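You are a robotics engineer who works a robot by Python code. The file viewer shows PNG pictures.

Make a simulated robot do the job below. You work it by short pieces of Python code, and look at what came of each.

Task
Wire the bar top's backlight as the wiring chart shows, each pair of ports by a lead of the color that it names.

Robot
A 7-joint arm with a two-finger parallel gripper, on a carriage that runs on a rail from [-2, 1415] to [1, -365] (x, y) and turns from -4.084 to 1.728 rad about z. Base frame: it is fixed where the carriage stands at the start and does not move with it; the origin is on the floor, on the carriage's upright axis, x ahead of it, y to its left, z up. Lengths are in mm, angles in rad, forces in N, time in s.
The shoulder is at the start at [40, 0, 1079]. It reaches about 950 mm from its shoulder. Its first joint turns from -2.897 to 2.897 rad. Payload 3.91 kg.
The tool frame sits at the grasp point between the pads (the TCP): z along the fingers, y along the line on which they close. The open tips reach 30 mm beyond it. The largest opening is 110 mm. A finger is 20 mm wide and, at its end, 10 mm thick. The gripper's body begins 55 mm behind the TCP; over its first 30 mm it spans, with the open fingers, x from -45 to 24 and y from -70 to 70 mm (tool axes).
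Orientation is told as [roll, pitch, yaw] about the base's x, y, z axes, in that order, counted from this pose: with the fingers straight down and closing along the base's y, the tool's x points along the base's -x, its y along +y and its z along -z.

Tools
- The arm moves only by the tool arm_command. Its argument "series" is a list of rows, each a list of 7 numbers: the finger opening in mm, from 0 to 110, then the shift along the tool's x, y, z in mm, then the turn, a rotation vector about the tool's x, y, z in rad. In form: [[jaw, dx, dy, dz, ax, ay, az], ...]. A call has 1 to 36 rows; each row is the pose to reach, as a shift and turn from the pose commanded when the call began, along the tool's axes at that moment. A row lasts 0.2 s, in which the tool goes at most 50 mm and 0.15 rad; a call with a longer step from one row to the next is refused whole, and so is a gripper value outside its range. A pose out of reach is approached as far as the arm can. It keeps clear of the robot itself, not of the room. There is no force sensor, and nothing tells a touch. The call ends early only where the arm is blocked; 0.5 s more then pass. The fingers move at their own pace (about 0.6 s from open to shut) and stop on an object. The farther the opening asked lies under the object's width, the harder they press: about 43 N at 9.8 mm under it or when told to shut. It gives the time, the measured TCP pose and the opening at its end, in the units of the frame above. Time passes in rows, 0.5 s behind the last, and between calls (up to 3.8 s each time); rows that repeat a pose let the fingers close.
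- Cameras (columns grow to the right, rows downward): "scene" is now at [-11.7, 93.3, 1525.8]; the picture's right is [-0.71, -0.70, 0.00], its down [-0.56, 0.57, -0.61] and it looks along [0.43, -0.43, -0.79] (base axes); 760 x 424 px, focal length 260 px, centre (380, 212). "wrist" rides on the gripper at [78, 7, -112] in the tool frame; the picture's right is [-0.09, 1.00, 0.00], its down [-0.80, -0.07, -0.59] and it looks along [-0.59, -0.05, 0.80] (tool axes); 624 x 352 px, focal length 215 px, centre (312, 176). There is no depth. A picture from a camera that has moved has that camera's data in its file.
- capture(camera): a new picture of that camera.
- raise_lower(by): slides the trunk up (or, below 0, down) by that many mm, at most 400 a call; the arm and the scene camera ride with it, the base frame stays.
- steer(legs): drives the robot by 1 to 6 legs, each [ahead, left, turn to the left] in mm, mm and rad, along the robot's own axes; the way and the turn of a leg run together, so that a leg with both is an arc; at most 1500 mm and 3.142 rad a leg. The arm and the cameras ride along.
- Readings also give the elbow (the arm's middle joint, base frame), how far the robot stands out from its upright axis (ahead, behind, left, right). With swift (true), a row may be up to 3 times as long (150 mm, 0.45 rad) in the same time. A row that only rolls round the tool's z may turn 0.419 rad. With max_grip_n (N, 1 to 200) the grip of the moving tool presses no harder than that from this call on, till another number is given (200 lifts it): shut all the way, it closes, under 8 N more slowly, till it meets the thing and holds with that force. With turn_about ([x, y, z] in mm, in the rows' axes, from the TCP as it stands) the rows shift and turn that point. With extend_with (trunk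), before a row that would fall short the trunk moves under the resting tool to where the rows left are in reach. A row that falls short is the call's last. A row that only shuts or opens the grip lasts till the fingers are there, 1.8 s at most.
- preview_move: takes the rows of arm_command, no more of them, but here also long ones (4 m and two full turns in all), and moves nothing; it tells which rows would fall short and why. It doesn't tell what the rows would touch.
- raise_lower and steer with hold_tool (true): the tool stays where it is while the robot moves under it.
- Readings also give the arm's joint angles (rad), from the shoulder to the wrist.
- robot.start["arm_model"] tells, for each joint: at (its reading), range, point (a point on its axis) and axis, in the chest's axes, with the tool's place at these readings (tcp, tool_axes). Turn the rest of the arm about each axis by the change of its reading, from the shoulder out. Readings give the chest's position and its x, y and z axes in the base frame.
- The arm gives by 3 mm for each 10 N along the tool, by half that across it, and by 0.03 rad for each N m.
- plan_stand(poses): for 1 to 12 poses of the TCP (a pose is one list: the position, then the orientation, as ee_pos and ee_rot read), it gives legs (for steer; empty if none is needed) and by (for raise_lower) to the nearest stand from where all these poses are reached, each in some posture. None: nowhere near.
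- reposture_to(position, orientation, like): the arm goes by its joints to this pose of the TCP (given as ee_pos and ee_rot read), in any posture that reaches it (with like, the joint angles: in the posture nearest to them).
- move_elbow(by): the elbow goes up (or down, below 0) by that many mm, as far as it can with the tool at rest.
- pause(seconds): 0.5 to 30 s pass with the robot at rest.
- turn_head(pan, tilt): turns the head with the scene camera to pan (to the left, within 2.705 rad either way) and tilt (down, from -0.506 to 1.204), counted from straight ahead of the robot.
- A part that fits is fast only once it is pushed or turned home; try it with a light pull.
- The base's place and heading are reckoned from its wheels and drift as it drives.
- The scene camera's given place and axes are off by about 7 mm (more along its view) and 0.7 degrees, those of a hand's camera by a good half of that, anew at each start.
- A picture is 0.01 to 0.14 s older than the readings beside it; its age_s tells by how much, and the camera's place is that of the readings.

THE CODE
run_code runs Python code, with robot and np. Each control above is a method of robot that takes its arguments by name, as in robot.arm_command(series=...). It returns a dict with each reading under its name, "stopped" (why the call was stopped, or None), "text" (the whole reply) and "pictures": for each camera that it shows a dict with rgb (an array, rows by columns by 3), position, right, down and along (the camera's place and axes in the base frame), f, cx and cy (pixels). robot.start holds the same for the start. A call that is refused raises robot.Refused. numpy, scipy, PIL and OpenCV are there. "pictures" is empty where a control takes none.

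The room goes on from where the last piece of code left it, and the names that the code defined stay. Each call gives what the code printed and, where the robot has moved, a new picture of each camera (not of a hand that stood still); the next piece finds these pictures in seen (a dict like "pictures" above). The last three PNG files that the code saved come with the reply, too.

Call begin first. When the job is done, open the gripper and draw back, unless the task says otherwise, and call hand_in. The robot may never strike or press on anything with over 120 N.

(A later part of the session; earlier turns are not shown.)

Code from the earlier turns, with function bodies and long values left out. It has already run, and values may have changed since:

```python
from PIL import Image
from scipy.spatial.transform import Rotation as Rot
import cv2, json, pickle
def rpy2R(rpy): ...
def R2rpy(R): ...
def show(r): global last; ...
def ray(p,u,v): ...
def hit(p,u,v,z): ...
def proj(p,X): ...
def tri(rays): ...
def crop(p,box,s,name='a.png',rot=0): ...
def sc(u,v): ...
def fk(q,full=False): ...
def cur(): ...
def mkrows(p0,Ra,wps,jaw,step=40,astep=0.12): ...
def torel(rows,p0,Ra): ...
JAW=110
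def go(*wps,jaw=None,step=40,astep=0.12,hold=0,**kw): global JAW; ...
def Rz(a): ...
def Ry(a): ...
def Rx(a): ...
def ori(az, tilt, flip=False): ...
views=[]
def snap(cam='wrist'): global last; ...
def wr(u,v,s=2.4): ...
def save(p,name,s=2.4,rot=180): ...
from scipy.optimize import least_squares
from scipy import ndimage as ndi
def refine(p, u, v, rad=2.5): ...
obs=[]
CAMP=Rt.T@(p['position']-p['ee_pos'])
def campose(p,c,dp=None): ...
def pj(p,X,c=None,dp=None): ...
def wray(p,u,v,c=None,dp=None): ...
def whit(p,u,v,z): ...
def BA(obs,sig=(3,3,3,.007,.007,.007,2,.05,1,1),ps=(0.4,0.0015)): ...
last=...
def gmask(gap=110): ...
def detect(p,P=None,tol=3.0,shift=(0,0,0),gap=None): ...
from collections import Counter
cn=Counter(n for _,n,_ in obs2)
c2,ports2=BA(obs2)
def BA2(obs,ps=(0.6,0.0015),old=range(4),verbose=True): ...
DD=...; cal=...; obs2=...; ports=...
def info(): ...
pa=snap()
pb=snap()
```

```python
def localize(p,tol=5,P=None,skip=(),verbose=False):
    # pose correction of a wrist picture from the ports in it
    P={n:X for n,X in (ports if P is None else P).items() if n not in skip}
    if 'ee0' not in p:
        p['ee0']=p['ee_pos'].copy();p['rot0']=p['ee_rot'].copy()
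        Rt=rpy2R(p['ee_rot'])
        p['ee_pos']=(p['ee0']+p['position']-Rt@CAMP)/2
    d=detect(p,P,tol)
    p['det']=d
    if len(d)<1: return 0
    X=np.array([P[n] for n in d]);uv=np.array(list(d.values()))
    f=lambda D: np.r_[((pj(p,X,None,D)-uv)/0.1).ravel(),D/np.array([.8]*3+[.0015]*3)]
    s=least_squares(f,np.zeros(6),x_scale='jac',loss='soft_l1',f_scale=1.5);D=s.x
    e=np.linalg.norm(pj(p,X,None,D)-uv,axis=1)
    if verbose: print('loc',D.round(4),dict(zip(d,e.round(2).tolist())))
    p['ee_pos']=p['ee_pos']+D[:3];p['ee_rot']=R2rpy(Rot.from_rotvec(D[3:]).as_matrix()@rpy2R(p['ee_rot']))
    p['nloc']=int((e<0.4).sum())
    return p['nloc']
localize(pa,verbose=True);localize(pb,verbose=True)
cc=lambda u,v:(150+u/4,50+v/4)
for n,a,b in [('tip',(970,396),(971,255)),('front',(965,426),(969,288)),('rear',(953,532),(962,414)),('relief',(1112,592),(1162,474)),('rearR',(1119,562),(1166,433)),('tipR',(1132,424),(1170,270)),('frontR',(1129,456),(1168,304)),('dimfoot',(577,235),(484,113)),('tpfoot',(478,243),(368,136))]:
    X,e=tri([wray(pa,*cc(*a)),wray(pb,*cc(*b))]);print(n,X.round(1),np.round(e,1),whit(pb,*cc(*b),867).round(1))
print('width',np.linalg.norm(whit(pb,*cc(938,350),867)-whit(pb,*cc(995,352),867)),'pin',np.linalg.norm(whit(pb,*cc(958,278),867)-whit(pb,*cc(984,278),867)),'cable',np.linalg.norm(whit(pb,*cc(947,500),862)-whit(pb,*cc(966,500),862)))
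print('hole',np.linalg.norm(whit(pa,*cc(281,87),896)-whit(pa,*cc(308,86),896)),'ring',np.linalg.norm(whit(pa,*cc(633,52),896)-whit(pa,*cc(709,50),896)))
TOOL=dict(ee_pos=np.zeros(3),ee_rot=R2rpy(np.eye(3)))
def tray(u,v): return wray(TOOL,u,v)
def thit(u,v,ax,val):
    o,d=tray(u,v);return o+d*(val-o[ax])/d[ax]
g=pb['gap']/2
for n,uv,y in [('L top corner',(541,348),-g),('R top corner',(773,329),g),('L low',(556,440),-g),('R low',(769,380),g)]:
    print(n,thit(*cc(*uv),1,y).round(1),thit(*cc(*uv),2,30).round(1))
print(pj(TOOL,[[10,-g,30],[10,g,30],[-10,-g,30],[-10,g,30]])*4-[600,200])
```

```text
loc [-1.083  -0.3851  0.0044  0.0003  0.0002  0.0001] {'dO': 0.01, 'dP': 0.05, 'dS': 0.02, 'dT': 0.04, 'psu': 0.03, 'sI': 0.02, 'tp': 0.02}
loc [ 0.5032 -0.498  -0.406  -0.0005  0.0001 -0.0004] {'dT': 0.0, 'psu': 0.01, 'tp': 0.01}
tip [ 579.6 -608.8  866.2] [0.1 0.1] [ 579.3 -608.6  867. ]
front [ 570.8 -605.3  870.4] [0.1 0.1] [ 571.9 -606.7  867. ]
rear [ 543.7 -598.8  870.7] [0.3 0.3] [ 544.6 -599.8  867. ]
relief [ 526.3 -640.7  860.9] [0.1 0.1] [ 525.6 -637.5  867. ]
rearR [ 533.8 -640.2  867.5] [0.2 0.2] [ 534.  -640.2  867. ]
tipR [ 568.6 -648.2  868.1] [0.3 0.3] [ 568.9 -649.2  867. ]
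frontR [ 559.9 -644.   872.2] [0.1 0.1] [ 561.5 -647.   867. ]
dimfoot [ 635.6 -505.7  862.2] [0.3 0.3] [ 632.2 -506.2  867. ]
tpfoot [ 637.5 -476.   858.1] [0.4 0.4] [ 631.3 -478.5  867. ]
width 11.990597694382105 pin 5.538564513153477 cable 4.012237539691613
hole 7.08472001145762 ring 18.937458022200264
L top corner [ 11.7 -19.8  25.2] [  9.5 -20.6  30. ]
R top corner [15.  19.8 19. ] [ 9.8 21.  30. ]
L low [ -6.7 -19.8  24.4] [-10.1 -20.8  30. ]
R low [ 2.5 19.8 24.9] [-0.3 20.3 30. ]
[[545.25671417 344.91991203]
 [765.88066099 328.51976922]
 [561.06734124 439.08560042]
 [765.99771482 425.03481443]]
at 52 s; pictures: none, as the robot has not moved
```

```python
from scipy.optimize import minimize
TZ=860.0;PR=6.0;PL=28.0
HUE=dict(red=0,yellow=24,green=63,blue=111)
def cmask(p,col,soft=True):
    hsv=cv2.cvtColor(p['rgb'],cv2.COLOR_RGB2HSV).astype(float)
    dh=np.abs((hsv[...,0]-HUE[col]+90)%180-90)
    rgb=p['rgb'].astype(float);ch=rgb.max(2)-rgb.min(2)
    s=hsv[...,1]/255
    lo,hi={'red':(.2,.6),'yellow':(.2,.7),'green':(.2,.5),'blue':(.3,.65)}[col]
    return np.clip((s-lo)/(hi-lo),0,1)*np.clip((20-dh)/6,0,1)*np.clip((ch-12)/12,0,1)
def cyl(F,d,r=PR,s0=-PL,s1=0,n=28):
    d=np.asarray(d,float);a=np.cross(d,[0.3,0.5,0.81]);a/=np.linalg.norm(a);b=np.cross(d,a)
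    t=np.linspace(0,2*np.pi,n,endpoint=False);C=r*(np.cos(t)[:,None]*a+np.sin(t)[:,None]*b)
    return np.vstack([F+d*s0+C,F+d*s1+C])
def hull(uv): return cv2.convexHull(uv.astype(np.float32)).reshape(-1,2).astype(float)
def sdist(H,xy):
    e=np.roll(H,-1,0)-H;L=np.linalg.norm(e,axis=1);k=L>1e-6;n=np.c_[e[k,1],-e[k,0]]/L[k,None]
    if (n[0]@(H.mean(0)-H[k][0]))>0: n=-n
    return (xy@n.T-(n*H[k]).sum(1)).max(1)
def fingermask(gap,grow=0.8):
    m=np.zeros((352*4,624*4),np.uint8);g=gap/2
    for s in(-1,1):
        for z0,z1,th in[(-55,8,19),(8,30,10)]:
            B=np.array([[x,s*y,z] for x in(-10-grow,10+grow) for y in(g-grow+.5,g+th+grow) for z in(z0,z1+grow)])
            cv2.fillConvexPoly(m,(hull(pj(TOOL,B))*4).round().astype(np.int32),1)
    return (cv2.resize(m,(624,352),interpolation=cv2.INTER_AREA)>0)|(gmask(0)>0)
def dirv(yaw,el=0): yaw,el=np.radians([yaw,el]);return np.array([np.cos(yaw)*np.cos(el),np.sin(yaw)*np.cos(el),np.sin(el)])
def fit_plug(ps,col,C0,yaw0,free=False,z=None):
    # C0: guess of the barrel's centre. Returns centre, yaw (and elevation)
    if isinstance(ps,dict): ps=[ps]
    z=TZ+PR if z is None else z
    x=np.array([C0[0],C0[1],yaw0,z,0.])
    for it in range(3):
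        data=[]
        for p in ps:
            A=cmask(p,col);occ=fingermask(p['gap']);d=dirv(x[2],x[4]);C=np.array([x[0],x[1],x[3]])
            H=hull(pj(p,cyl(C+d*PL/2,d)));yy,xx=np.mgrid[:352,:624];xy=np.c_[xx.ravel(),yy.ravel()]+.5
            k=(np.abs(xy-H.mean(0))<70).all(1)&~occ.ravel();xy=xy[k];a=A.ravel()[k];k=sdist(H,xy)<[7,4,3][it]
            data.append((p,xy[k],a[k]))
        def res(y):
            yv=np.r_[y,x[len(y):]];d=dirv(yv[2],yv[4]);C=np.array([yv[0],yv[1],yv[3]])
            return np.concatenate([1/(1+np.exp(np.clip(sdist(hull(pj(p,cyl(C+d*PL/2,d))),xy)/[1.2,.5,.35][it],-30,30)))-a for p,xy,a in data])
        n=5 if free and it else 3
        s=least_squares(res,x[:n],diff_step=None,x_scale=[1,1,3,1,3][:n],method='trf',jac=lambda y:np.array([(res(y+e)-res(y-e))/(2*e.sum()) for e in np.diag([.1,.1,.4,.1,.4][:n])]).T)
        x[:n]=s.x
    return dict(C=np.array([x[0],x[1],x[3]]),yaw=x[2],el=x[4],rms=float(s.fun.std()),col=col)
def blobs(p,col,z=None):
    z=TZ+PR if z is None else z
    A=(cmask(p,col)>.5)&~fingermask(p['gap']);out=[]
    o,Rc=campose(p,cal);k=int(max(3,round(6.5*215/max(o[2]-z,100))))
    B=cv2.morphologyEx(A.astype(np.uint8),cv2.MORPH_OPEN,cv2.getStructuringElement(cv2.MORPH_ELLIPSE,(k,k)))
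    n,lab=cv2.connectedComponents(B)
    for i in range(1,n):
        yy,xx=np.nonzero(lab==i)
        if len(xx)<15 or len(xx)>3000: continue
        st=max(1,len(xx)//120);X=np.array([whit(p,a+.5,b+.5,z) for a,b in zip(xx[::st],yy[::st])])[:,:2]
        w,V=np.linalg.eigh(np.cov(X.T));v=V[:,1]*np.sign(V[0,1])
        out.append((X.mean(0).round(1),round(float(np.degrees(np.arctan2(v[1],v[0]))),1),np.sqrt(12*w).round(0),(int(xx.mean()),int(yy.mean()))))
    return out
def overlay(p,polys=(),pts=(),box=(212,70,412,220),s=5,name='a.png',rot=0,gain=1):
    im=cv2.resize(np.clip(p['rgb'][box[1]:box[3],box[0]:box[2]]*float(gain),0,255).astype(np.uint8),None,fx=s,fy=s,interpolation=cv2.INTER_CUBIC)
    for H in polys: cv2.polylines(im,[((H-box[:2])*s-.5).round().astype(np.int32)],True,(255,0,255),1,cv2.LINE_AA)
    for q in pts: cv2.drawMarker(im,tuple(int(round(a)) for a in (np.array(q)-box[:2])*s-.5),(0,255,255),cv2.MARKER_CROSS,9,1)
    if rot: im=im[::-1,::-1].copy()
    if name: Image.fromarray(im).save(name)
    return im
def plugpolys(p,F,d): return [hull(pj(p,cyl(F,d))),hull(pj(p,np.vstack([cyl(F,d,2.75,0,5.5),cyl(F,d,1.5,0,7.7)])))]
for b in blobs(pb,'yellow')+blobs(pb,'red'):
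    col='yellow' if b[3][0]>312 else 'red'
    print(b,fit_plug([pa,pb],col,b[0],b[1],free=True))
r=go(([500,-400,990],ori(0,45,True)),([465,-365,930],ori(0,50,True)),jaw=34,hold=2);info()
p=snap();print(localize(p,verbose=True))
B=blobs(p,'blue');print(B)
fs=[fit_plug(p,'blue',b[0],b[1]) for b in B];print(fs)
overlay(p,sum([plugpolys(p,f['C']+dirv(f['yaw'])*14,dirv(f['yaw'])) for f in fs],[]))
```

```text
(array([ 557.8, -604.1]), -14.5, array([11., 29.]), (391, 137)) {'C': array([ 561.00958323, -607.98070235,  852.6566932 ]), 'yaw': np.float64(-10.142601424879798), 'el': np.float64(14.714415775179667), 'rms': 0.1270419167727641, 'col': 'yellow'}
(array([ 546.9, -643.8]), -14.5, array([12., 28.]), (441, 142)) {'C': array([ 548.40241854, -648.12323303,  858.09015778]), 'yaw': np.float64(-8.521813549943671), 'el': np.float64(12.844423681083903), 'rms': 0.13948966939506233, 'col': 'yellow'}
(array([ 568. , -413.2]), -6.9, array([13., 27.]), (177, 160)) {'C': array([ 569.58427871, -409.52617825,  860.86503269]), 'yaw': np.float64(-15.622139441636456), 'el': np.float64(5.903839214123352), 'rms': 0.16036482699920745, 'col': 'red'}
(array([ 559.1, -454.2]), -10.6, array([12., 27.]), (222, 162)) {'C': array([ 562.37431168, -448.86543758,  855.36140008]), 'yaw': np.float64(-13.970025088698678), 'el': np.float64(2.0830832251649603), 'rms': 0.12467153673308445, 'col': 'red'}
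t 54.1 pos [471.5, -368.6, 935.9] rot [0.002, 0.867, -3.137] gap 33.6 stopped None
q [0.258, 0.787, 1.127, 2.56, 0.593, -0.934, 2.22] elbow [230.4, -597.3, 1336.3] chest [1.9, -370.3, 1079.5]
0
[(array([ 592.7, -676.2]), -17.7, array([ 8., 19.]), (619, 50)), (array([ 480.6, -373.1]), -0.0, array([11., 28.]), (323, 178))]
[{'C': array([ 599.24944883, -692.70402358,  866.        ]), 'yaw': np.float64(-71.9684555309727), 'el': np.float64(0.0), 'rms': 0.2782792114038984, 'col': 'blue'}, {'C': array([ 480.50573596, -373.46252946,  866.        ]), 'yaw': np.float64(-0.3989751311926967), 'el': np.float64(0.0), 'rms': 0.1710420612657109, 'col': 'blue'}]
at 54 s; pictures: scene, wrist, a.png
```

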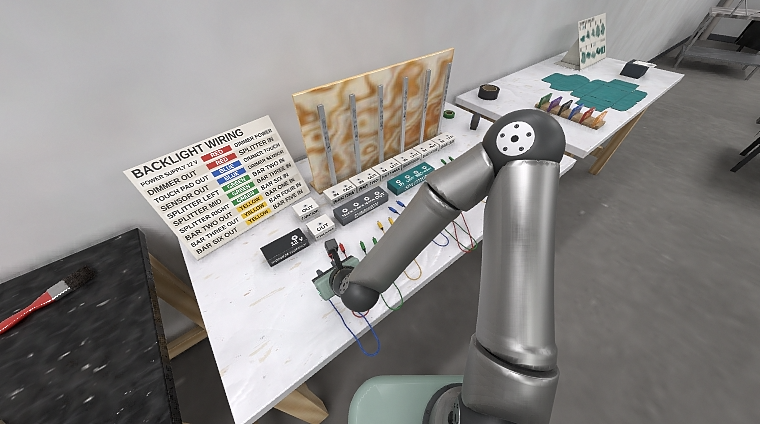

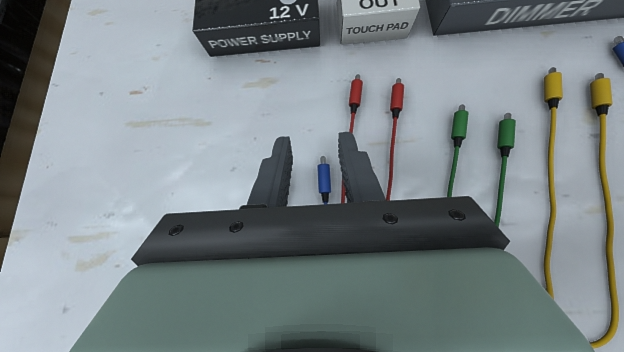

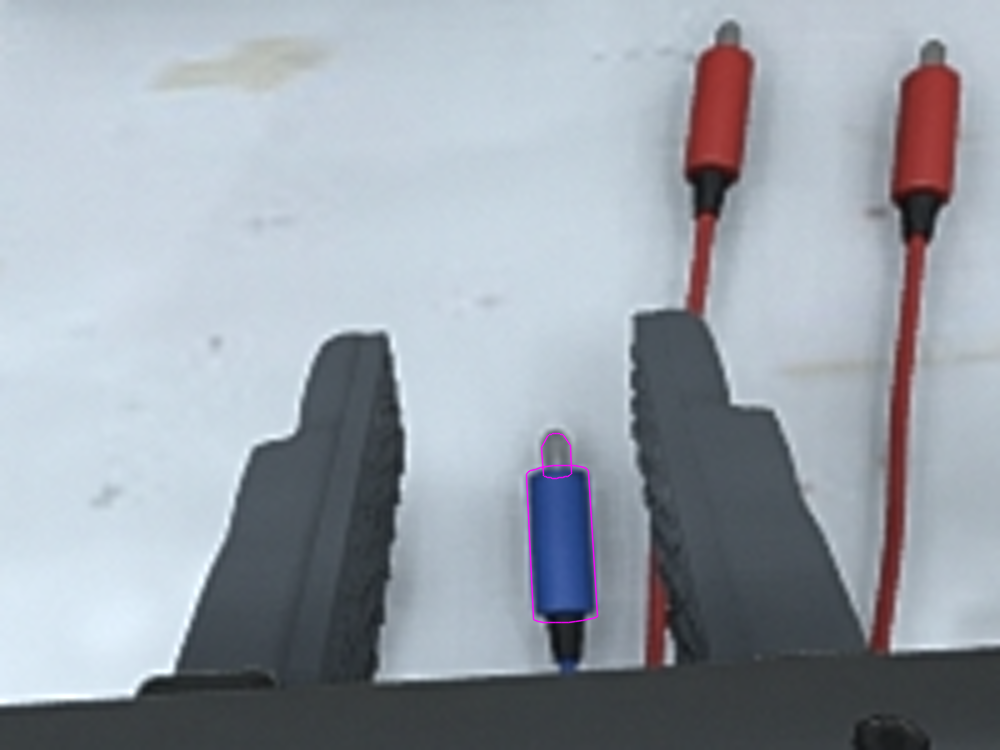

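```python
def feat(p,col):
    r,g,b=[p['rgb'][...,i].astype(float) for i in range(3)]
    return dict(red=r-(g+b)/2,yellow=(r+g)/2-b,green=g-(r+b)/2,blue=b-(r+g)/2)[col]
def lum(p,col):
    r,g,b=[p['rgb'][...,i].astype(float) for i in range(3)]
    return -dict(red=(g+b)/2,yellow=b,green=(r+b)/2,blue=(r+g)/2)[col]
def edges(p,col,H,rng,occ,excl=(),F=None):
    e=np.roll(H,-1,0)-H;L=np.linalg.norm(e,axis=1);S=np.r_[0,np.cumsum(L)];s=np.arange(0,S[-1],0.8)
    i=np.clip(np.searchsorted(S,s,side='right')-1,0,len(H)-1);P=H[i]+e[i]*((s-S[i])/np.maximum(L[i],1e-9))[:,None]
    n=np.c_[e[i,1],-e[i,0]]/np.maximum(L[i],1e-9)[:,None];n*=np.sign(((P-H.mean(0))*n).sum(1))[:,None]
    t=np.arange(-rng-.5,rng+.51,.125);Q=P[:,None]+n[:,None]*t[None,:,None]
    F=feat(p,col) if F is None else F
    V=ndi.map_coordinates(F,[Q[...,1]-.5,Q[...,0]-.5],order=3,mode='nearest');G=V[:,:-8]-V[:,8:];tt=t[4:-4]
    k=G.argmax(1);ok=(k>0)&(k<len(tt)-1)&(G.max(1)>8)
    E=P+n*tt[k][:,None]
    ok&=(E[:,0]>2)&(E[:,0]<621)&(E[:,1]>2)&(E[:,1]<349)
    ok&=~occ[np.clip(E[:,1].astype(int),0,351),np.clip(E[:,0].astype(int),0,623)]
    for X in excl: ok&=sdist(X,E)>0.8
    return E[ok]
def fitcyl(ps,col,model,x0,sig,rngs=(4,2.5,1.5,1.5),occs=None,use='both'):
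    # model(x)->(F,d,r,L); sig: prior widths about x0
    x=np.array(x0,float);x0=x.copy();sig=np.array(sig,float)
    occs=occs or [fingermask(p['gap']) for p in ps]
    for rng in rngs:
        Es=[]
        for p,occ in zip(ps,occs):
            F,d,r,L=model(x);H=hull(pj(p,cyl(F,d,r,-L)))
            ex=[hull(pj(p,cyl(F,d,2.9,0,8))),hull(pj(p,cyl(F,d,3.8,-L-9,-L)))] if rng<2 else []
            Es.append(edges(p,col,H,rng,occ,ex,lum(p,col) if (use=='both' and rng<2) else None))
        def res(y):
            F,d,r,L=model(y)
            return np.concatenate([sdist(hull(pj(p,cyl(F,d,r,-L))),E)/.3 for p,E in zip(ps,Es) if len(E)]+[(y-x0)/sig])
        st=np.minimum(sig*.3,.15)
        s=least_squares(res,x,jac=lambda y:np.array([(res(y+e)-res(y-e))/(2*e.sum()) for e in np.diag(st)]).T,loss='soft_l1',x_scale=st)
        x=s.x
    return x,float(np.std(s.fun[:-len(x)])*.3) if len(s.fun)>len(x) else 9,Es
def m_full(y): d=dirv(y[3],y[4]);return y[:3]+d*y[6]/2,d,y[5],y[6]
ims=[]
for use in ['both','chroma']:
  for b in blobs(pb,'yellow')+blobs(pb,'red'):
    col='yellow' if b[3][0]>312 else 'red'
    x,rms,Es=fitcyl([pa,pb,p],col,m_full,[*b[0],866,b[1],0,6,27],[5,5,3,10,3,1,2],use=use);print(use,col,x.round(2),round(rms,2))
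    F,d,r,L=m_full(x);u,v=b[3]
    if use=='both': ims.append(overlay(pb,[hull(pj(pb,cyl(F,d,r,-L)))],[],(u-18,v-30,u+18,v+30),9,None))
Image.fromarray(np.hstack(ims)).save('a.png')
```

```text
both yellow [ 558.3  -603.92  864.42  -14.18    0.94    5.96   26.31] 0.25
both yellow [ 547.53 -644.68  864.52  -14.68    0.03    5.96   26.45] 0.28
both red [ 568.92 -411.65  864.28  -11.72    0.26    5.86   26.72] 0.27
both red [ 560.33 -452.99  864.38  -12.03    0.12    5.86   26.58] 0.2
chroma yellow [ 558.52 -604.01  864.68  -14.44    0.51    5.57   25.02] 0.21
chroma yellow [ 547.71 -644.85  864.65  -14.36    0.38    5.59   25.62] 0.26
chroma red [ 568.84 -411.6   864.47  -11.6     0.14    5.55   26.09] 0.19
chroma red [ 560.22 -453.01  864.64  -12.21    0.25    5.53   26.21] 0.14
at 54 s; pictures: a.png
```

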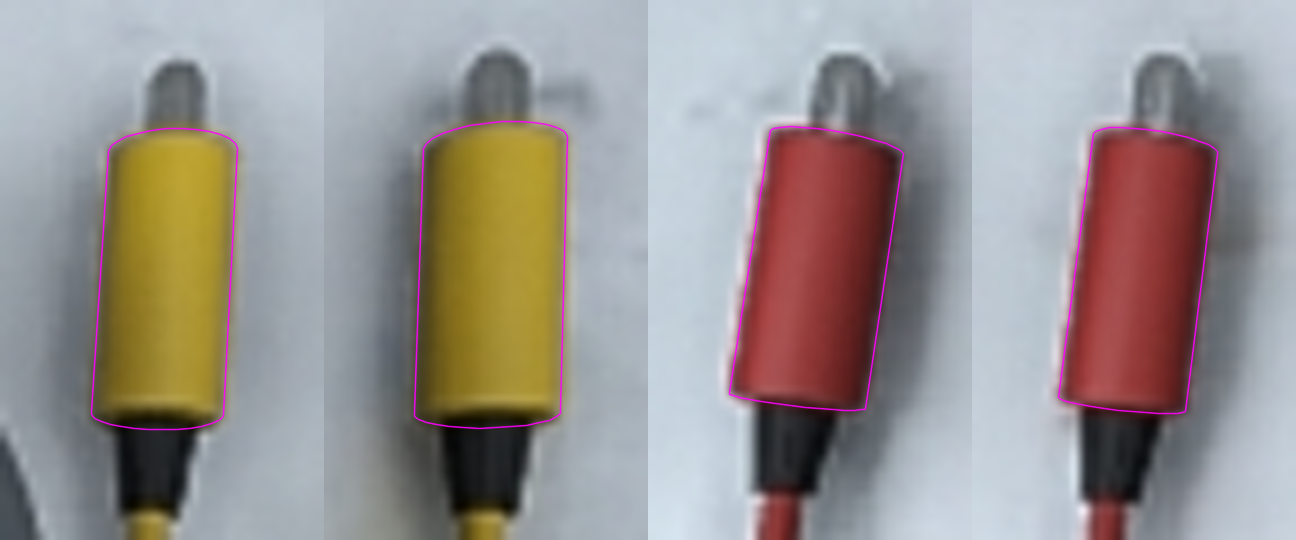

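```python
PR=5.85;PL=26.3;PZ=864.4;TZ=PZ-PR
def cyl(F,d,r=PR,s0=-PL,s1=0,n=28):
    d=np.asarray(d,float);a=np.cross(d,[0.3,0.5,0.81]);a/=np.linalg.norm(a);b=np.cross(d,a)
    t=np.linspace(0,2*np.pi,n,endpoint=False);C=r*(np.cos(t)[:,None]*a+np.sin(t)[:,None]*b)
    return np.vstack([F+d*s0+C,F+d*s1+C])
CMD=None
def rebase():
    global CMD;CMD=cur()
def go(*wps,jaw=None,step=40,astep=0.12,hold=0,quiet=False,**kw):
    global JAW,CMD,last
    if jaw is not None: JAW=jaw
    if CMD is None: rebase()
    p0,Ra=CMD
    rows=mkrows(p0,Ra,wps,JAW,step,astep)
    rows+= [rows[-1]]*hold
    JAW=rows[-1][0]
    while rows:
        part=rows[:36];k=len(part)
        for i,(j,p,R) in enumerate(part):
            if np.linalg.norm(Rot.from_matrix(Ra.T@R).as_rotvec())>2.9: k=i;break
        part=part[:k];rows=rows[k:]
        r=robot.arm_command(series=torel(part,p0,Ra),**kw);last=r
        p0,Ra=part[-1][1],part[-1][2];CMD=(p0,Ra)
        pm,Rm=cur();e=pm-p0;er=Rot.from_matrix(Rm@Ra.T).as_rotvec()
        if not quiet: print('pos',r['ee_pos'],'err',e.round(1),er.round(3),'gap',r['finger_gap'],'q',np.round(r['joint angles'],2))
        if r['stopped'] or np.linalg.norm(e)>12 or np.linalg.norm(er)>.08:
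            print(r['text']);rebase();raise RuntimeError('stopped: %s'%r['stopped'])
    return r
def check(*wps,step=40,astep=0.12):
    p0,Ra=CMD;rows=mkrows(p0,Ra,wps,JAW,step,astep)
    if len(rows)>36: rows=[rows[int(round(i))] for i in np.linspace(0,len(rows)-1,36)]
    print(robot.preview_move(series=torel(rows,p0,Ra))['text'])
def trunk(by):
    global last,CMD
    z0=last['chest position'][2];last=robot.raise_lower(by=by);rebase();print('chest',last['chest position'],last['stopped'])
def look(tol=5,skip=()):
    p=snap();n=localize(p,tol,skip=skip);p['cmd']=CMD;return p
def pose(p): return p['ee_pos'],rpy2R(p['ee_rot'])
def find(ps,col,C0,yaw0,free=False):
    if isinstance(ps,dict): ps=[ps]
    def m(y): d=dirv(y[3],y[4]);return y[:3]+d*PL/2,d,PR,PL
    x,rms,Es=fitcyl(ps,col,m,[C0[0],C0[1],C0[2] if len(C0)>2 else PZ,yaw0,0],[6,6,4 if free else .05,15,8 if free else .1])
    F,d,_,_=m(x);f=dict(F=F,d=d,C=x[:3],yaw=x[3],el=x[4],rms=rms,col=col,n=sum(len(E) for E in Es))
    print('plug',col,x.round(1),'rms',round(rms,2),'n',f['n']);return f
def grasp_pose(f,a,s0=-18.5,h=0.5,flip=True):
    R=ori(f['yaw'],a,flip);corner=f['F']+f['d']*s0;corner[2]=f['C'][2]-PR+h
    return corner-R@np.array([-10 if flip else 10,0,30]),R
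trunk(60)
f=dict(F=np.array([495,-331,PZ]),d=dirv(-2),C=np.array([482,-331,PZ]),yaw=-2)
G,R=grasp_pose(f,45)
go((G+[0,0,35],R),jaw=30,hold=2)
p=look();B=blobs(p,'blue',PZ);print(B)
b=min(B,key=lambda b:np.linalg.norm(b[0]-f['C'][:2]));f=find(p,'blue',b[0],b[1])
overlay(p,plugpolys(p,f['F'],f['d']));
```

```text
chest [2.3, -370.5, 1139.1] None
pos [463.4, -329.3, 924.7] err [1.  0.6 2.4] [ 0.     0.001 -0.001] gap 29.6 q [ 0.02  1.    0.99  2.51  0.61 -1.12  2.26]
[(array([ 484.1, -332.6]), 4.2, array([11., 28.]), (319, 157))]
plug blue [ 483.8 -332.6  864.4    2.2   -0. ] rms 0.14 n 82
at 56 s; pictures: scene, wrist, a.png
```

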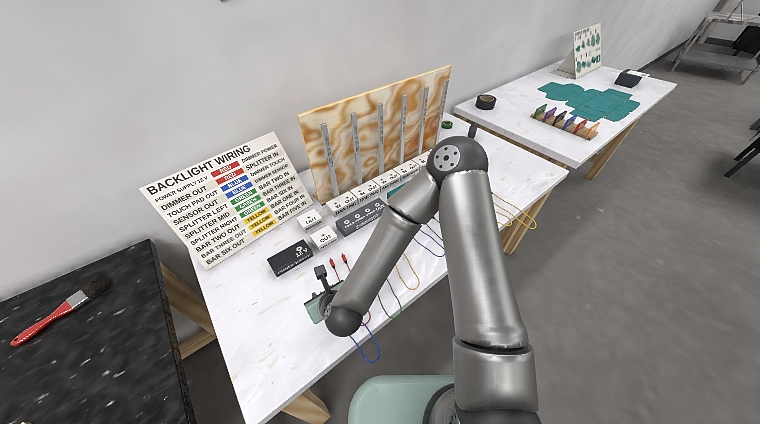

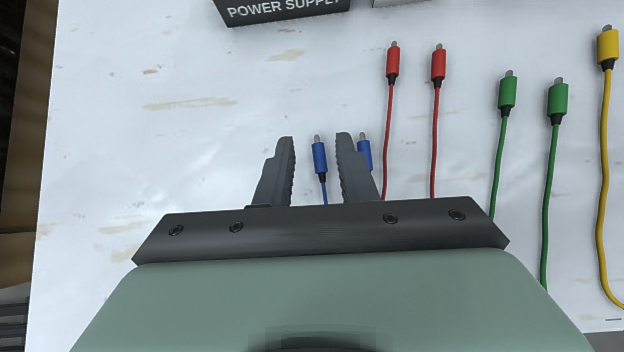

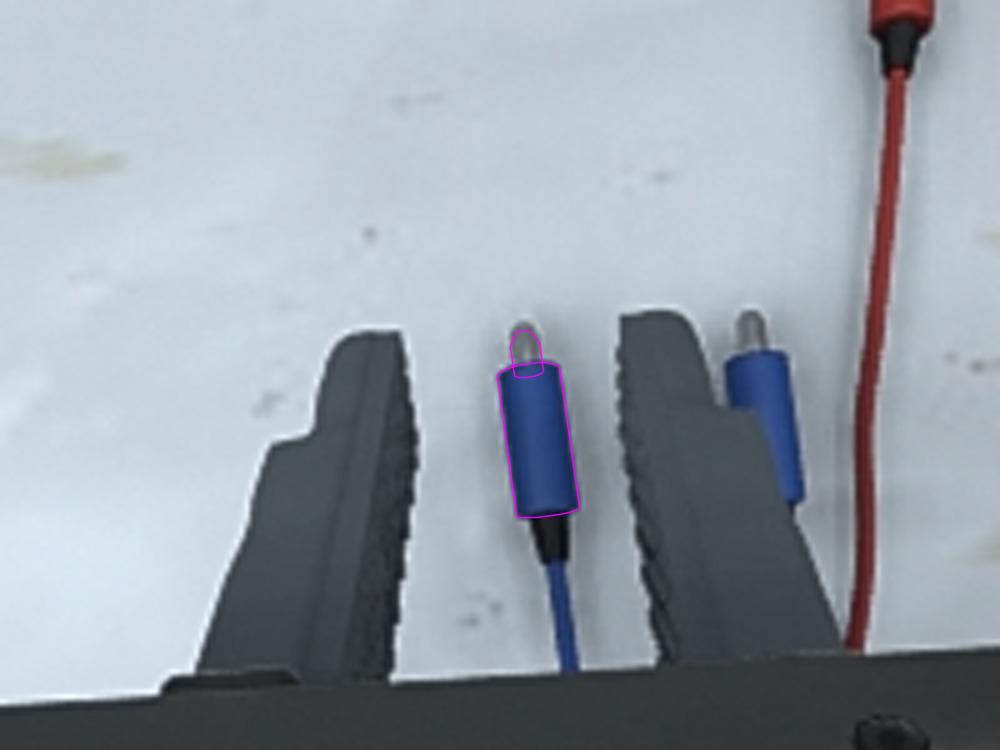

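```python
PIN=9.0
def plugpolys(p,F,d): return [hull(pj(p,cyl(F,d))),hull(pj(p,np.vstack([cyl(F,d,2.75,0,PIN-2.5),cyl(F,d,2.0,0,PIN-.9),cyl(F,d,.8,0,PIN)])))]
def off(p):
    pm,Rm=pose(p);return p['cmd'][0]-pm,p['cmd'][1]@Rm.T
def goc(P,R,p,**kw):
    # go to a true pose, with the offset between command and truth seen in picture p
    dp,dR=off(p);return go((np.asarray(P)+dp,dR@R),**kw)
G,R=grasp_pose(f,45)
goc(G+[0,0,7],R,p,hold=1,step=15)
p2=look();f=find([p2],'blue',f['C'],f['yaw']);G,R=grasp_pose(f,45)
print('G',G.round(1),'now',pose(p2)[0].round(1))
for dz in [3,1,-1,-3]:
    goc(G+[0,0,dz],R,p2,hold=1,quiet=True);p3=look();print(dz,(pose(p3)[0]-G).round(1),Rot.from_matrix(pose(p3)[1]@R.T).as_rotvec().round(4))
    ff=find(p3,'blue',f['C'],f['yaw']);Pm,Rm=pose(p3);print('   F in tool',(Rm.T@(ff['F']-Pm)).round(1))
overlay(p3,plugpolys(p3,ff['F'],ff['d']));
```

```text
pos [464.6, -333.7, 894.6] err [0.7 0.3 2.4] [ 0.001  0.001 -0.008] gap 29.6 q [ 0.02  1.08  0.91  2.49  0.47 -1.11  2.24]
plug blue [ 483.9 -332.3  864.4    1.7    0. ] rms 0.16 n 98
G [ 464.4 -332.9  887.3] now [ 464.5 -332.5  894.3]
3 [ 0.3 -0.   1.9] [-0.      0.0004 -0.0009]
plug blue [ 483.7 -332.5  864.4    1.9    0. ] rms 0.14 n 101
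   F in tool [ 5.3  0.1 40.4]
1 [-0.3 -0.8  1.6] [ 0.0007 -0.0006 -0.0002]
plug blue [ 484.2 -332.6  864.4    2.     0. ] rms 0.14 n 101
   F in tool [ 6.2 -0.6 40.9]
-1 [-0.  -0.6  0.8] [-0.0012 -0.0066 -0.0013]
plug blue [ 484.4 -332.4  864.4    1.9    0. ] rms 0.14 n 102
   F in tool [ 6.5 -0.6 40.3]
-3 [-0.1 -0.1  0.5] [-0.0004 -0.0086 -0.0026]
plug blue [ 484.4 -332.   864.4    1.8    0. ] rms 0.13 n 103
   F in tool [ 6.6 -0.6 40.2]
at 59 s; pictures: scene, wrist, a.png
```

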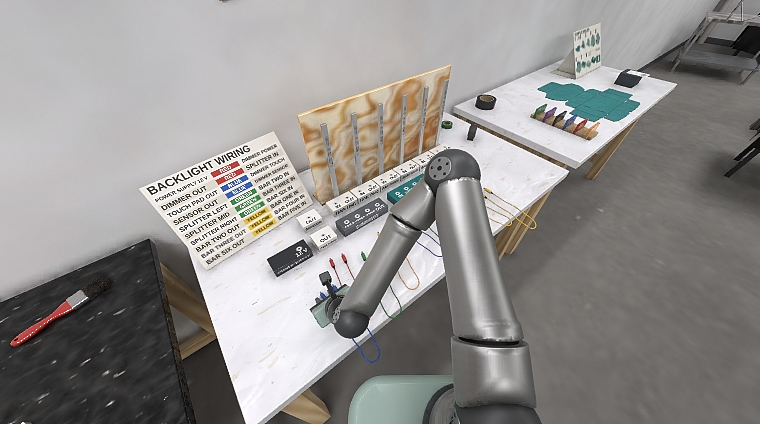

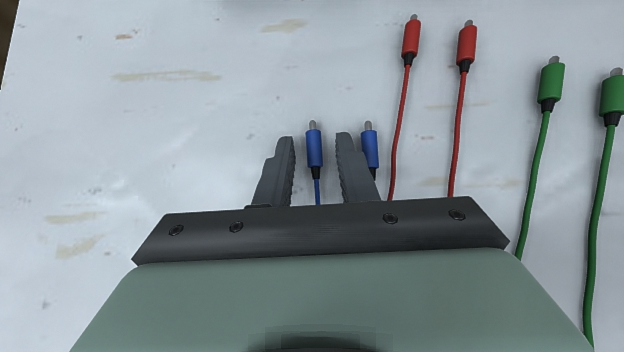

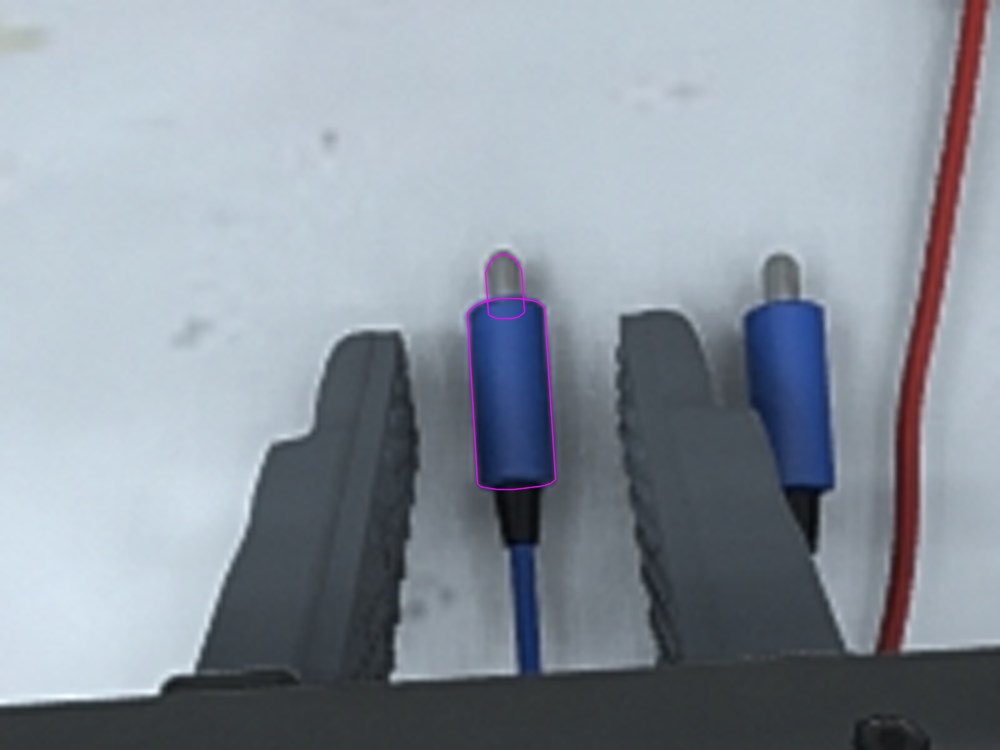

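```python
goc(G+[0,0,1.8],R,p2,hold=1);p4=look();f=find(p4,'blue',f['C'],f['yaw'])
Pm,Rm=pose(p4);Ft=Rm.T@(f['F']-Pm);dt=Rm.T@f['d'];print('F tool',Ft.round(2),dt.round(3))
go(CMD,jaw=0,hold=2);p5=look()
go((CMD[0]+[0,0,40],CMD[1]),step=15,hold=1);p6=look()
def astool(p):
    q=dict(p);q.update(TOOL);return q
def inhand(p,col,Ft,dt,verbose=True):
    # pose of the held plug in the tool frame; it may have slid or pitched between the pads
    th0=np.degrees(np.arctan2(dt[0],dt[2]));G0=Ft-dt*18.5
    def m(y):
        th=np.radians(y[3]);d=np.array([np.sin(th),np.radians(y[4]),np.cos(th)]);d/=np.linalg.norm(d)
        return y[:3]+d*18.5,d,PR,PL
    q=astool(p)
    x,rms,Es=fitcyl([q],col,m,[G0[0],0,G0[2],th0,0],[.4,1,.4,4,2],occs=[fingermask(p['gap']+2.2,0.3)])
    F,d,_,_=m(x)
    if verbose: print('inhand F',F.round(2),'pitch',round(x[3],1),'(was %.1f)'%th0,'side',round(x[4],1),'rms',round(rms,2),'n',len(Es[0]))
    return F,d
ims=[]
for p in (p5,p6):
    F,d=inhand(p,'blue',Ft,dt);ims.append(overlay(p,plugpolys(TOOL,Ft*[1,0,1],dt*[1,0,1]),[],(280,105,350,210),8,None))
Image.fromarray(np.hstack(ims)).save('a.png')
```

```text
pos [464.6, -333.8, 888.0] err [0.9 0.6 1. ] [ 0.001  0.    -0.01 ] gap 29.6 q [ 0.02  1.09  0.89  2.49  0.45 -1.12  2.24]
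plug blue [ 483.7 -332.5  864.4    1.8   -0. ] rms 0.13 n 102
F tool [ 6.98 -0.57 39.53] [ 0.707 -0.004  0.708]
pos [464.3, -333.1, 890.3] err [0.6 1.3 3.3] [ 0.001  0.    -0.01 ] gap 10.2 q [ 0.02  1.09  0.9   2.49  0.45 -1.12  2.24]
pos [463.5, -334.1, 927.8] err [-0.2  0.3  0.8] [ 0.001  0.    -0.01 ] gap 10.2 q [ 0.06  0.97  0.98  2.52  0.56 -1.05  2.23]
inhand F [ 4.26 -0.37 45.05] pitch 45.7 (was 45.0) side -1.4 rms 0.46 n 91
inhand F [ 4.7  -0.34 43.78] pitch 45.6 (was 45.0) side -1.1 rms 0.48 n 90
at 62 s; pictures: scene, wrist, a.png
```

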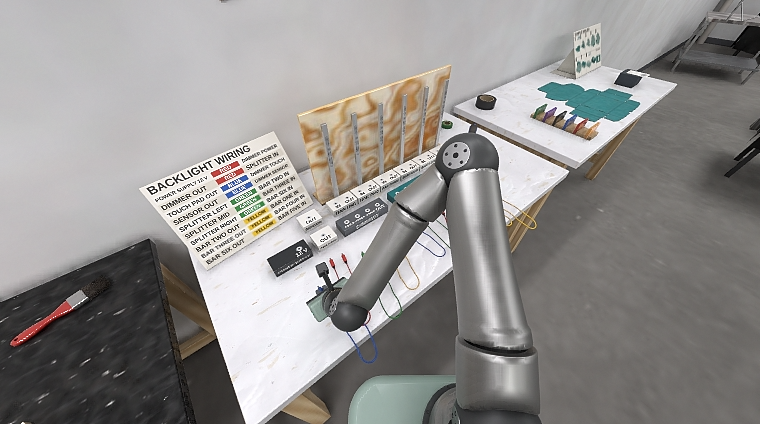

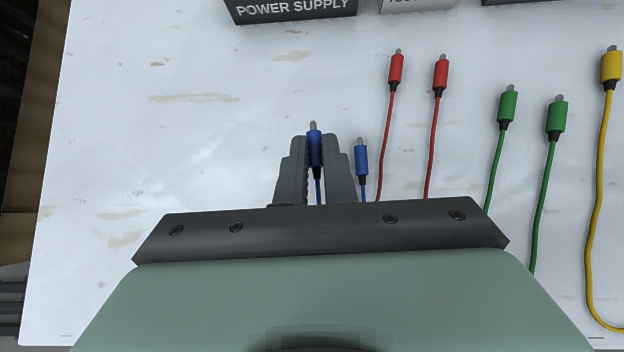

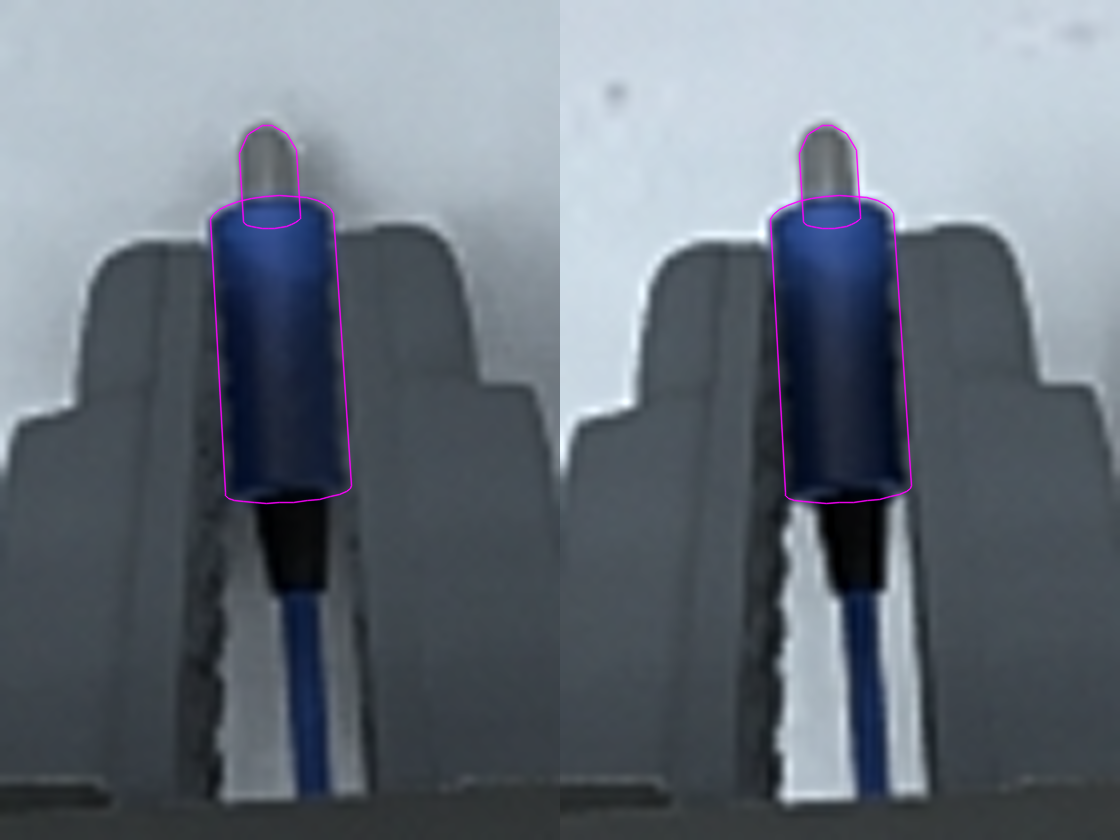

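```python
def tooldep(ps,f):
    return np.mean([pose(p)[1].T@(f['F']-pose(p)[0]) for p in ps],0)
print(tooldep([p4],f),tooldep([p5],f))
Ft=tooldep([p4,p5],f)*[1,0,1];dt=dt*[1,0,1];dt/=np.linalg.norm(dt)
go(([490,-340,1000],ori(2,35,True)),([500,-350,1040],ori(0,0,True)),step=25,hold=1)
ps=robot.capture(camera='scene')['pictures']['scene'];crop(ps,(220,180,480,400),4,'a.png')
```

```text
[ 6.97738047 -0.56614656 39.5345651 ] [ 5.72246659  0.24782083 41.46203708]
pos [499.5, -350.3, 1041.3] err [-0.5 -0.3  1.3] [ 0.006  0.001 -0.006] gap 10.2 q [ 0.12  0.76  1.18  1.94  2.32 -1.04  0.79]
at 64 s; pictures: scene, wrist, a.png
```

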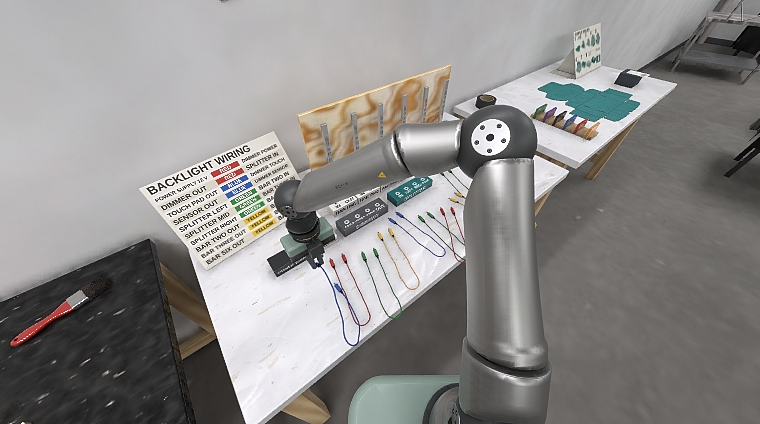

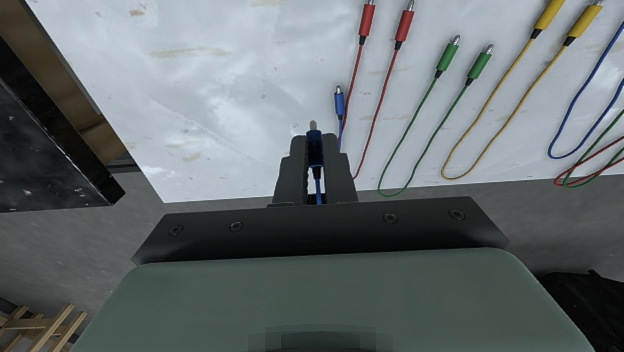

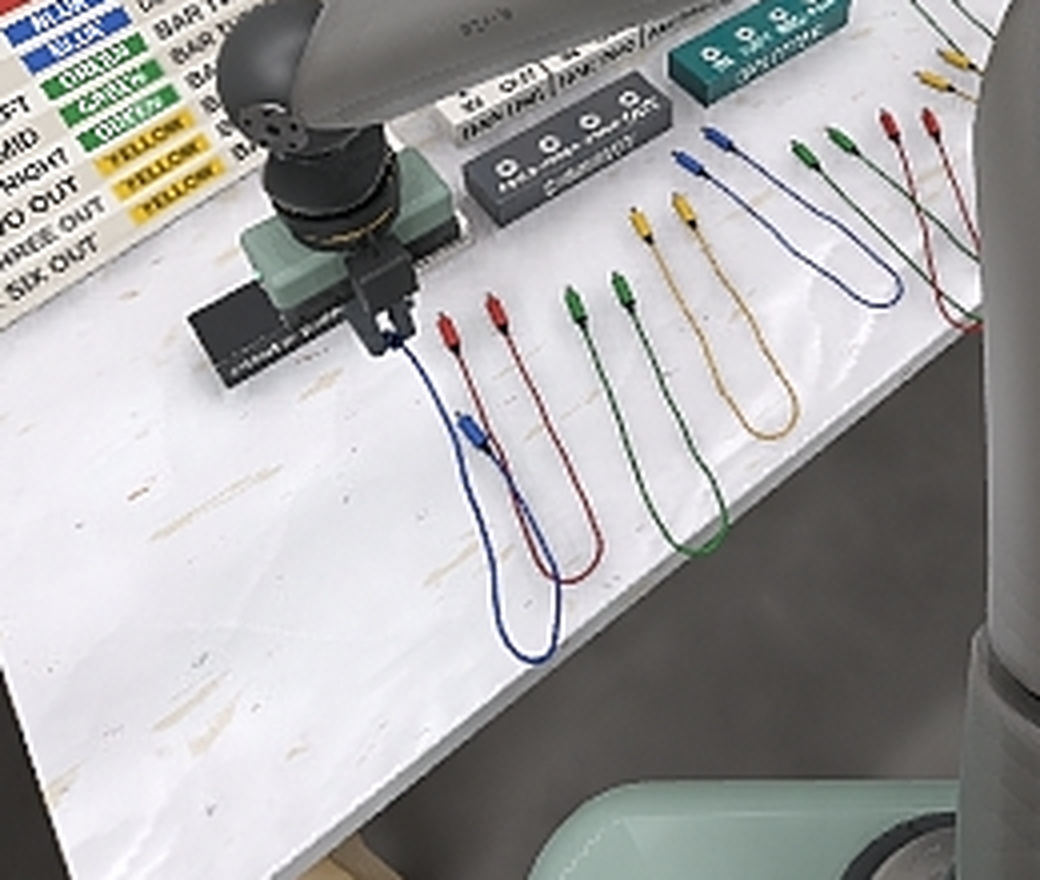

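```python
Rf=ori(0,0,True)
wps=[([540,-370,1040],Rf@Rz(-90)),([580,-390,1040],Rf@Rz(-180)),([680,-425,1010],ori(-5,45))]
check(*wps)
go(*wps[:2],step=25,hold=1)
ps=robot.capture(camera='scene')['pictures']['scene'];crop(ps,(220,160,480,380),4,'a.png')
check(wps[2])
```

```text
every row is in reach
pos [570.9, -386.6, 1042.2] err [-0.5 -0.9  2.2] [ 0.001 -0.006 -0.008] gap 10.2 q [ 0.16  1.21  1.5   1.69  1.92 -1.46 -1.96]
pos [580.9, -391.5, 1042.1] err [ 0.9 -1.5  2.1] [ 0.005 -0.002 -0.011] gap 10.2 q [ 0.15  1.24  1.52  1.66  1.9  -1.49 -2.31]
every row is in reach
at 71 s; pictures: scene, wrist, a.png
```

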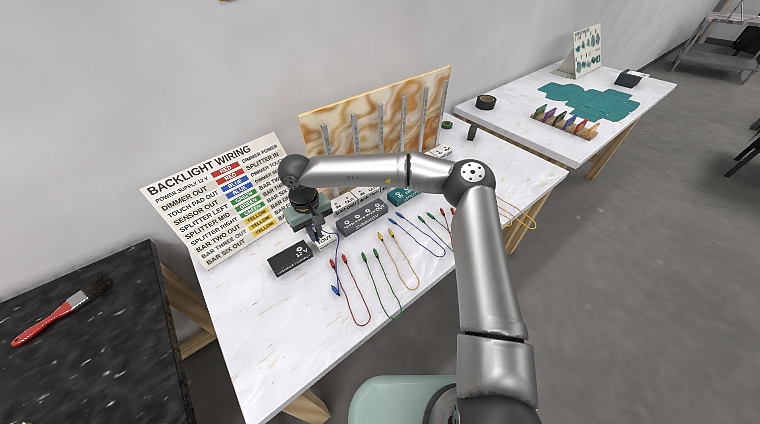

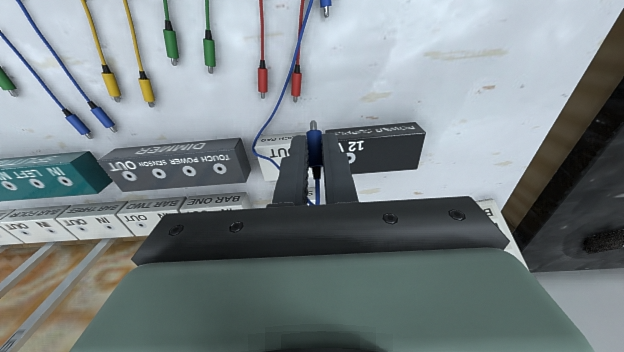

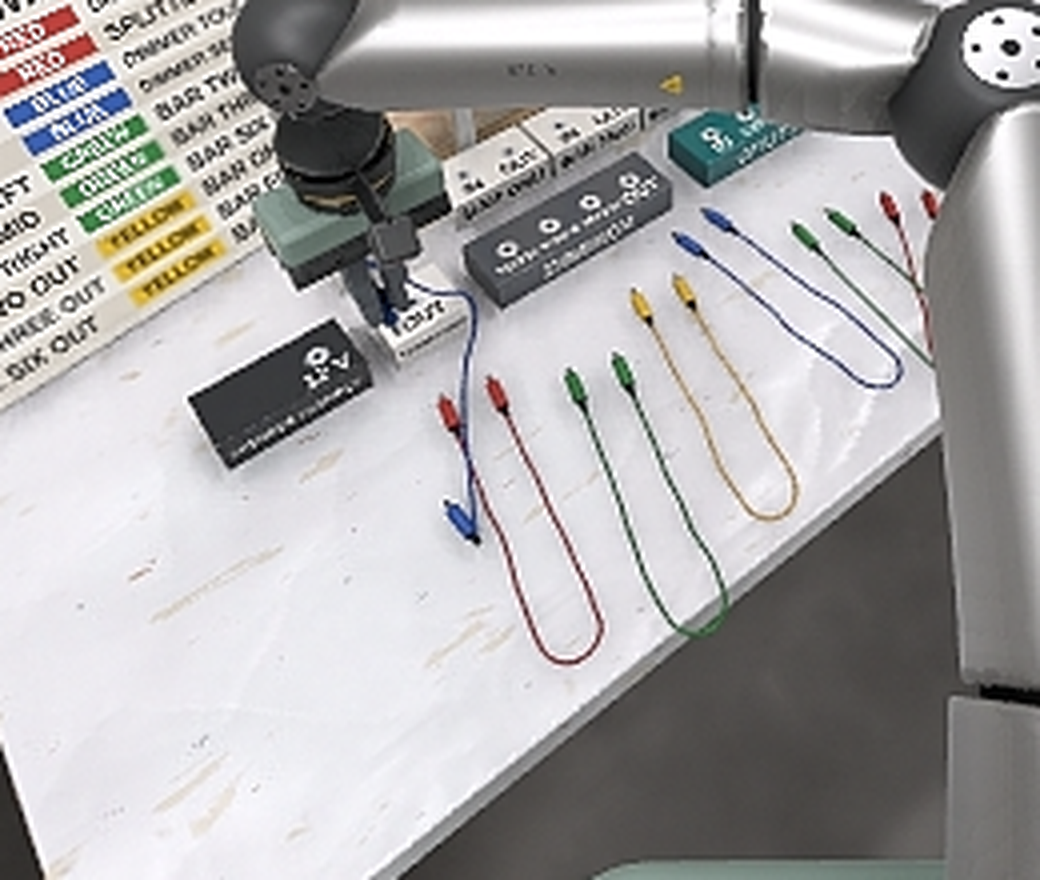

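```python
def ins_R(az,dt):
    t=np.degrees(np.arctan2(abs(dt[0]),dt[2]));return ori(az,t,dt[0]<0)
def ins_pose(port,h,az,Ft,dt):
    R=ins_R(az,dt);return np.asarray(port)+[0,0,h]-R@Ft,R
P,R=ins_pose(ports['sen'],PIN+30,-5,Ft,dt)
go((P+[-30,0,50],R),(P,R),step=25,hold=2);info()
p=look();print(p['det'].keys())
def report(p,name):
    Pm,Rm=pose(p);F=Pm+Rm@Ft;d=Rm@dt
    print('face',(F-ports[name]).round(2),'tip',(F+d*PIN-ports[name]).round(2),'dir',d.round(3),'nloc',p.get('nloc'))
    return F,d
def circ(p,X,r):
    a=np.linspace(0,2*np.pi,32,endpoint=False);return pj(p,X+np.c_[r*np.cos(a),r*np.sin(a),0*a])
def showins(p,name,file='a.png',box=(242,40,392,200),s=5):
    return overlay(p,plugpolys(TOOL,Ft,dt)+[circ(p,ports[name],3.5),circ(p,ports[name],9.5)],[],box,s,file,180)
report(p,'sen');showins(p,'sen');
```

```text
pos [744.3, -438.4, 969.7] err [-1.8 -1.2  1.5] [-0.002 -0.001 -0.01 ] gap 10.2 q [ 0.14  1.4   1.33  1.6   0.99 -0.9  -1.93]
q [0.141, 1.396, 1.326, 1.604, 0.991, -0.902, -1.932] elbow [318.6, -638.0, 1195.3] chest [0.8, -369.9, 1138.6]
dict_keys(['b1i', 'b1o', 'b2i', 'b2o', 'sen'])
face [-2.53 -1.88 40.2 ] tip [-2.53 -1.89 31.2 ] dir [ 0.001 -0.001 -1.   ] nloc 5
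at 74 s; pictures: scene, wrist, a.png
```

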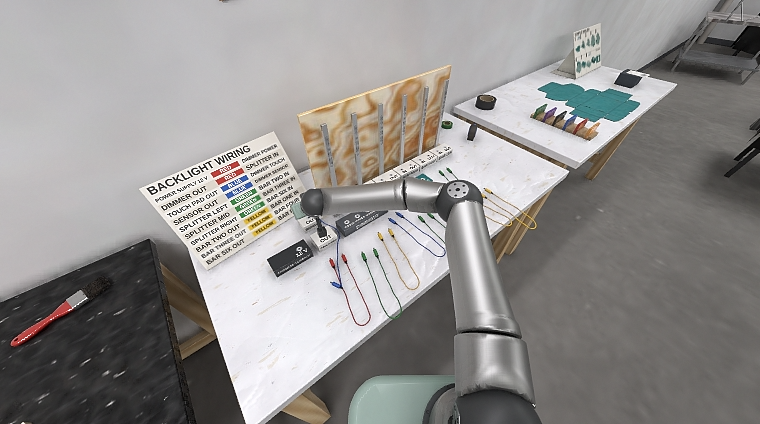

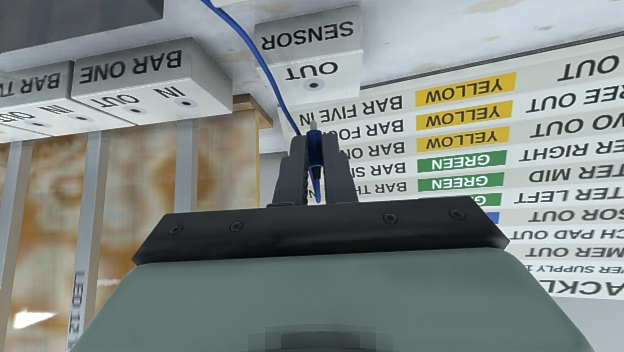

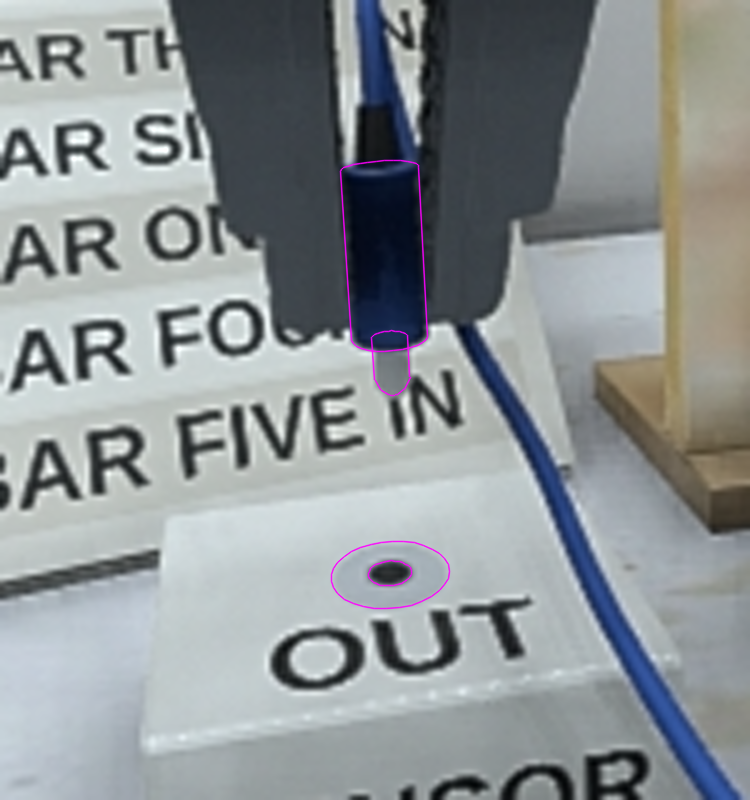

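```python
def servo(name,h,az,p,n=3,tol=0.35,skip=()):
    for i in range(n):
        P,R=ins_pose(ports[name],h,az,Ft,dt);goc(P,R,p,step=15,hold=1,quiet=True);p=look(skip=skip);F,d=report(p,name)
        if np.linalg.norm((F+d*PIN-ports[name])[:2])<tol: break
    return p
p=servo('sen',PIN+8,-5,p)
pref=p;ims=[showins(p,'sen',None,(282,85,347,185),5)]
for h in [PIN+1,PIN-3,PIN-6]:
    P,R=ins_pose(ports['sen'],h,-5,Ft,dt);goc(P,R,pref,step=5,hold=1,quiet=True);p=look(skip=['sen']);print('cmd h',h,end=' ');report(p,'sen')
    ims.append(showins(p,'sen',None,(282,85,347,185),5))
Image.fromarray(np.hstack(ims)).save('a.png')
```

```text
face [ 1.11 -0.29 17.22] tip [ 1.12 -0.31  8.22] dir [ 0.001 -0.002 -1.   ] nloc 4
face [ 0.04  0.03 16.84] tip [0.05 0.02 7.84] dir [ 0.001 -0.001 -1.   ] nloc 4
cmd h 10.0 face [0.64 0.37 9.09] tip [0.62 0.42 0.09] dir [-0.002  0.005 -1.   ] nloc 2
cmd h 6.0 face [0.71 0.27 7.03] tip [ 0.74  0.32 -1.97] dir [ 0.003  0.005 -1.   ] nloc 2
cmd h 3.0 face [ 0.61 -0.15  5.37] tip [ 0.66 -0.11 -3.63] dir [ 0.006  0.004 -1.   ] nloc 2
at 78 s; pictures: scene, wrist, a.png
```

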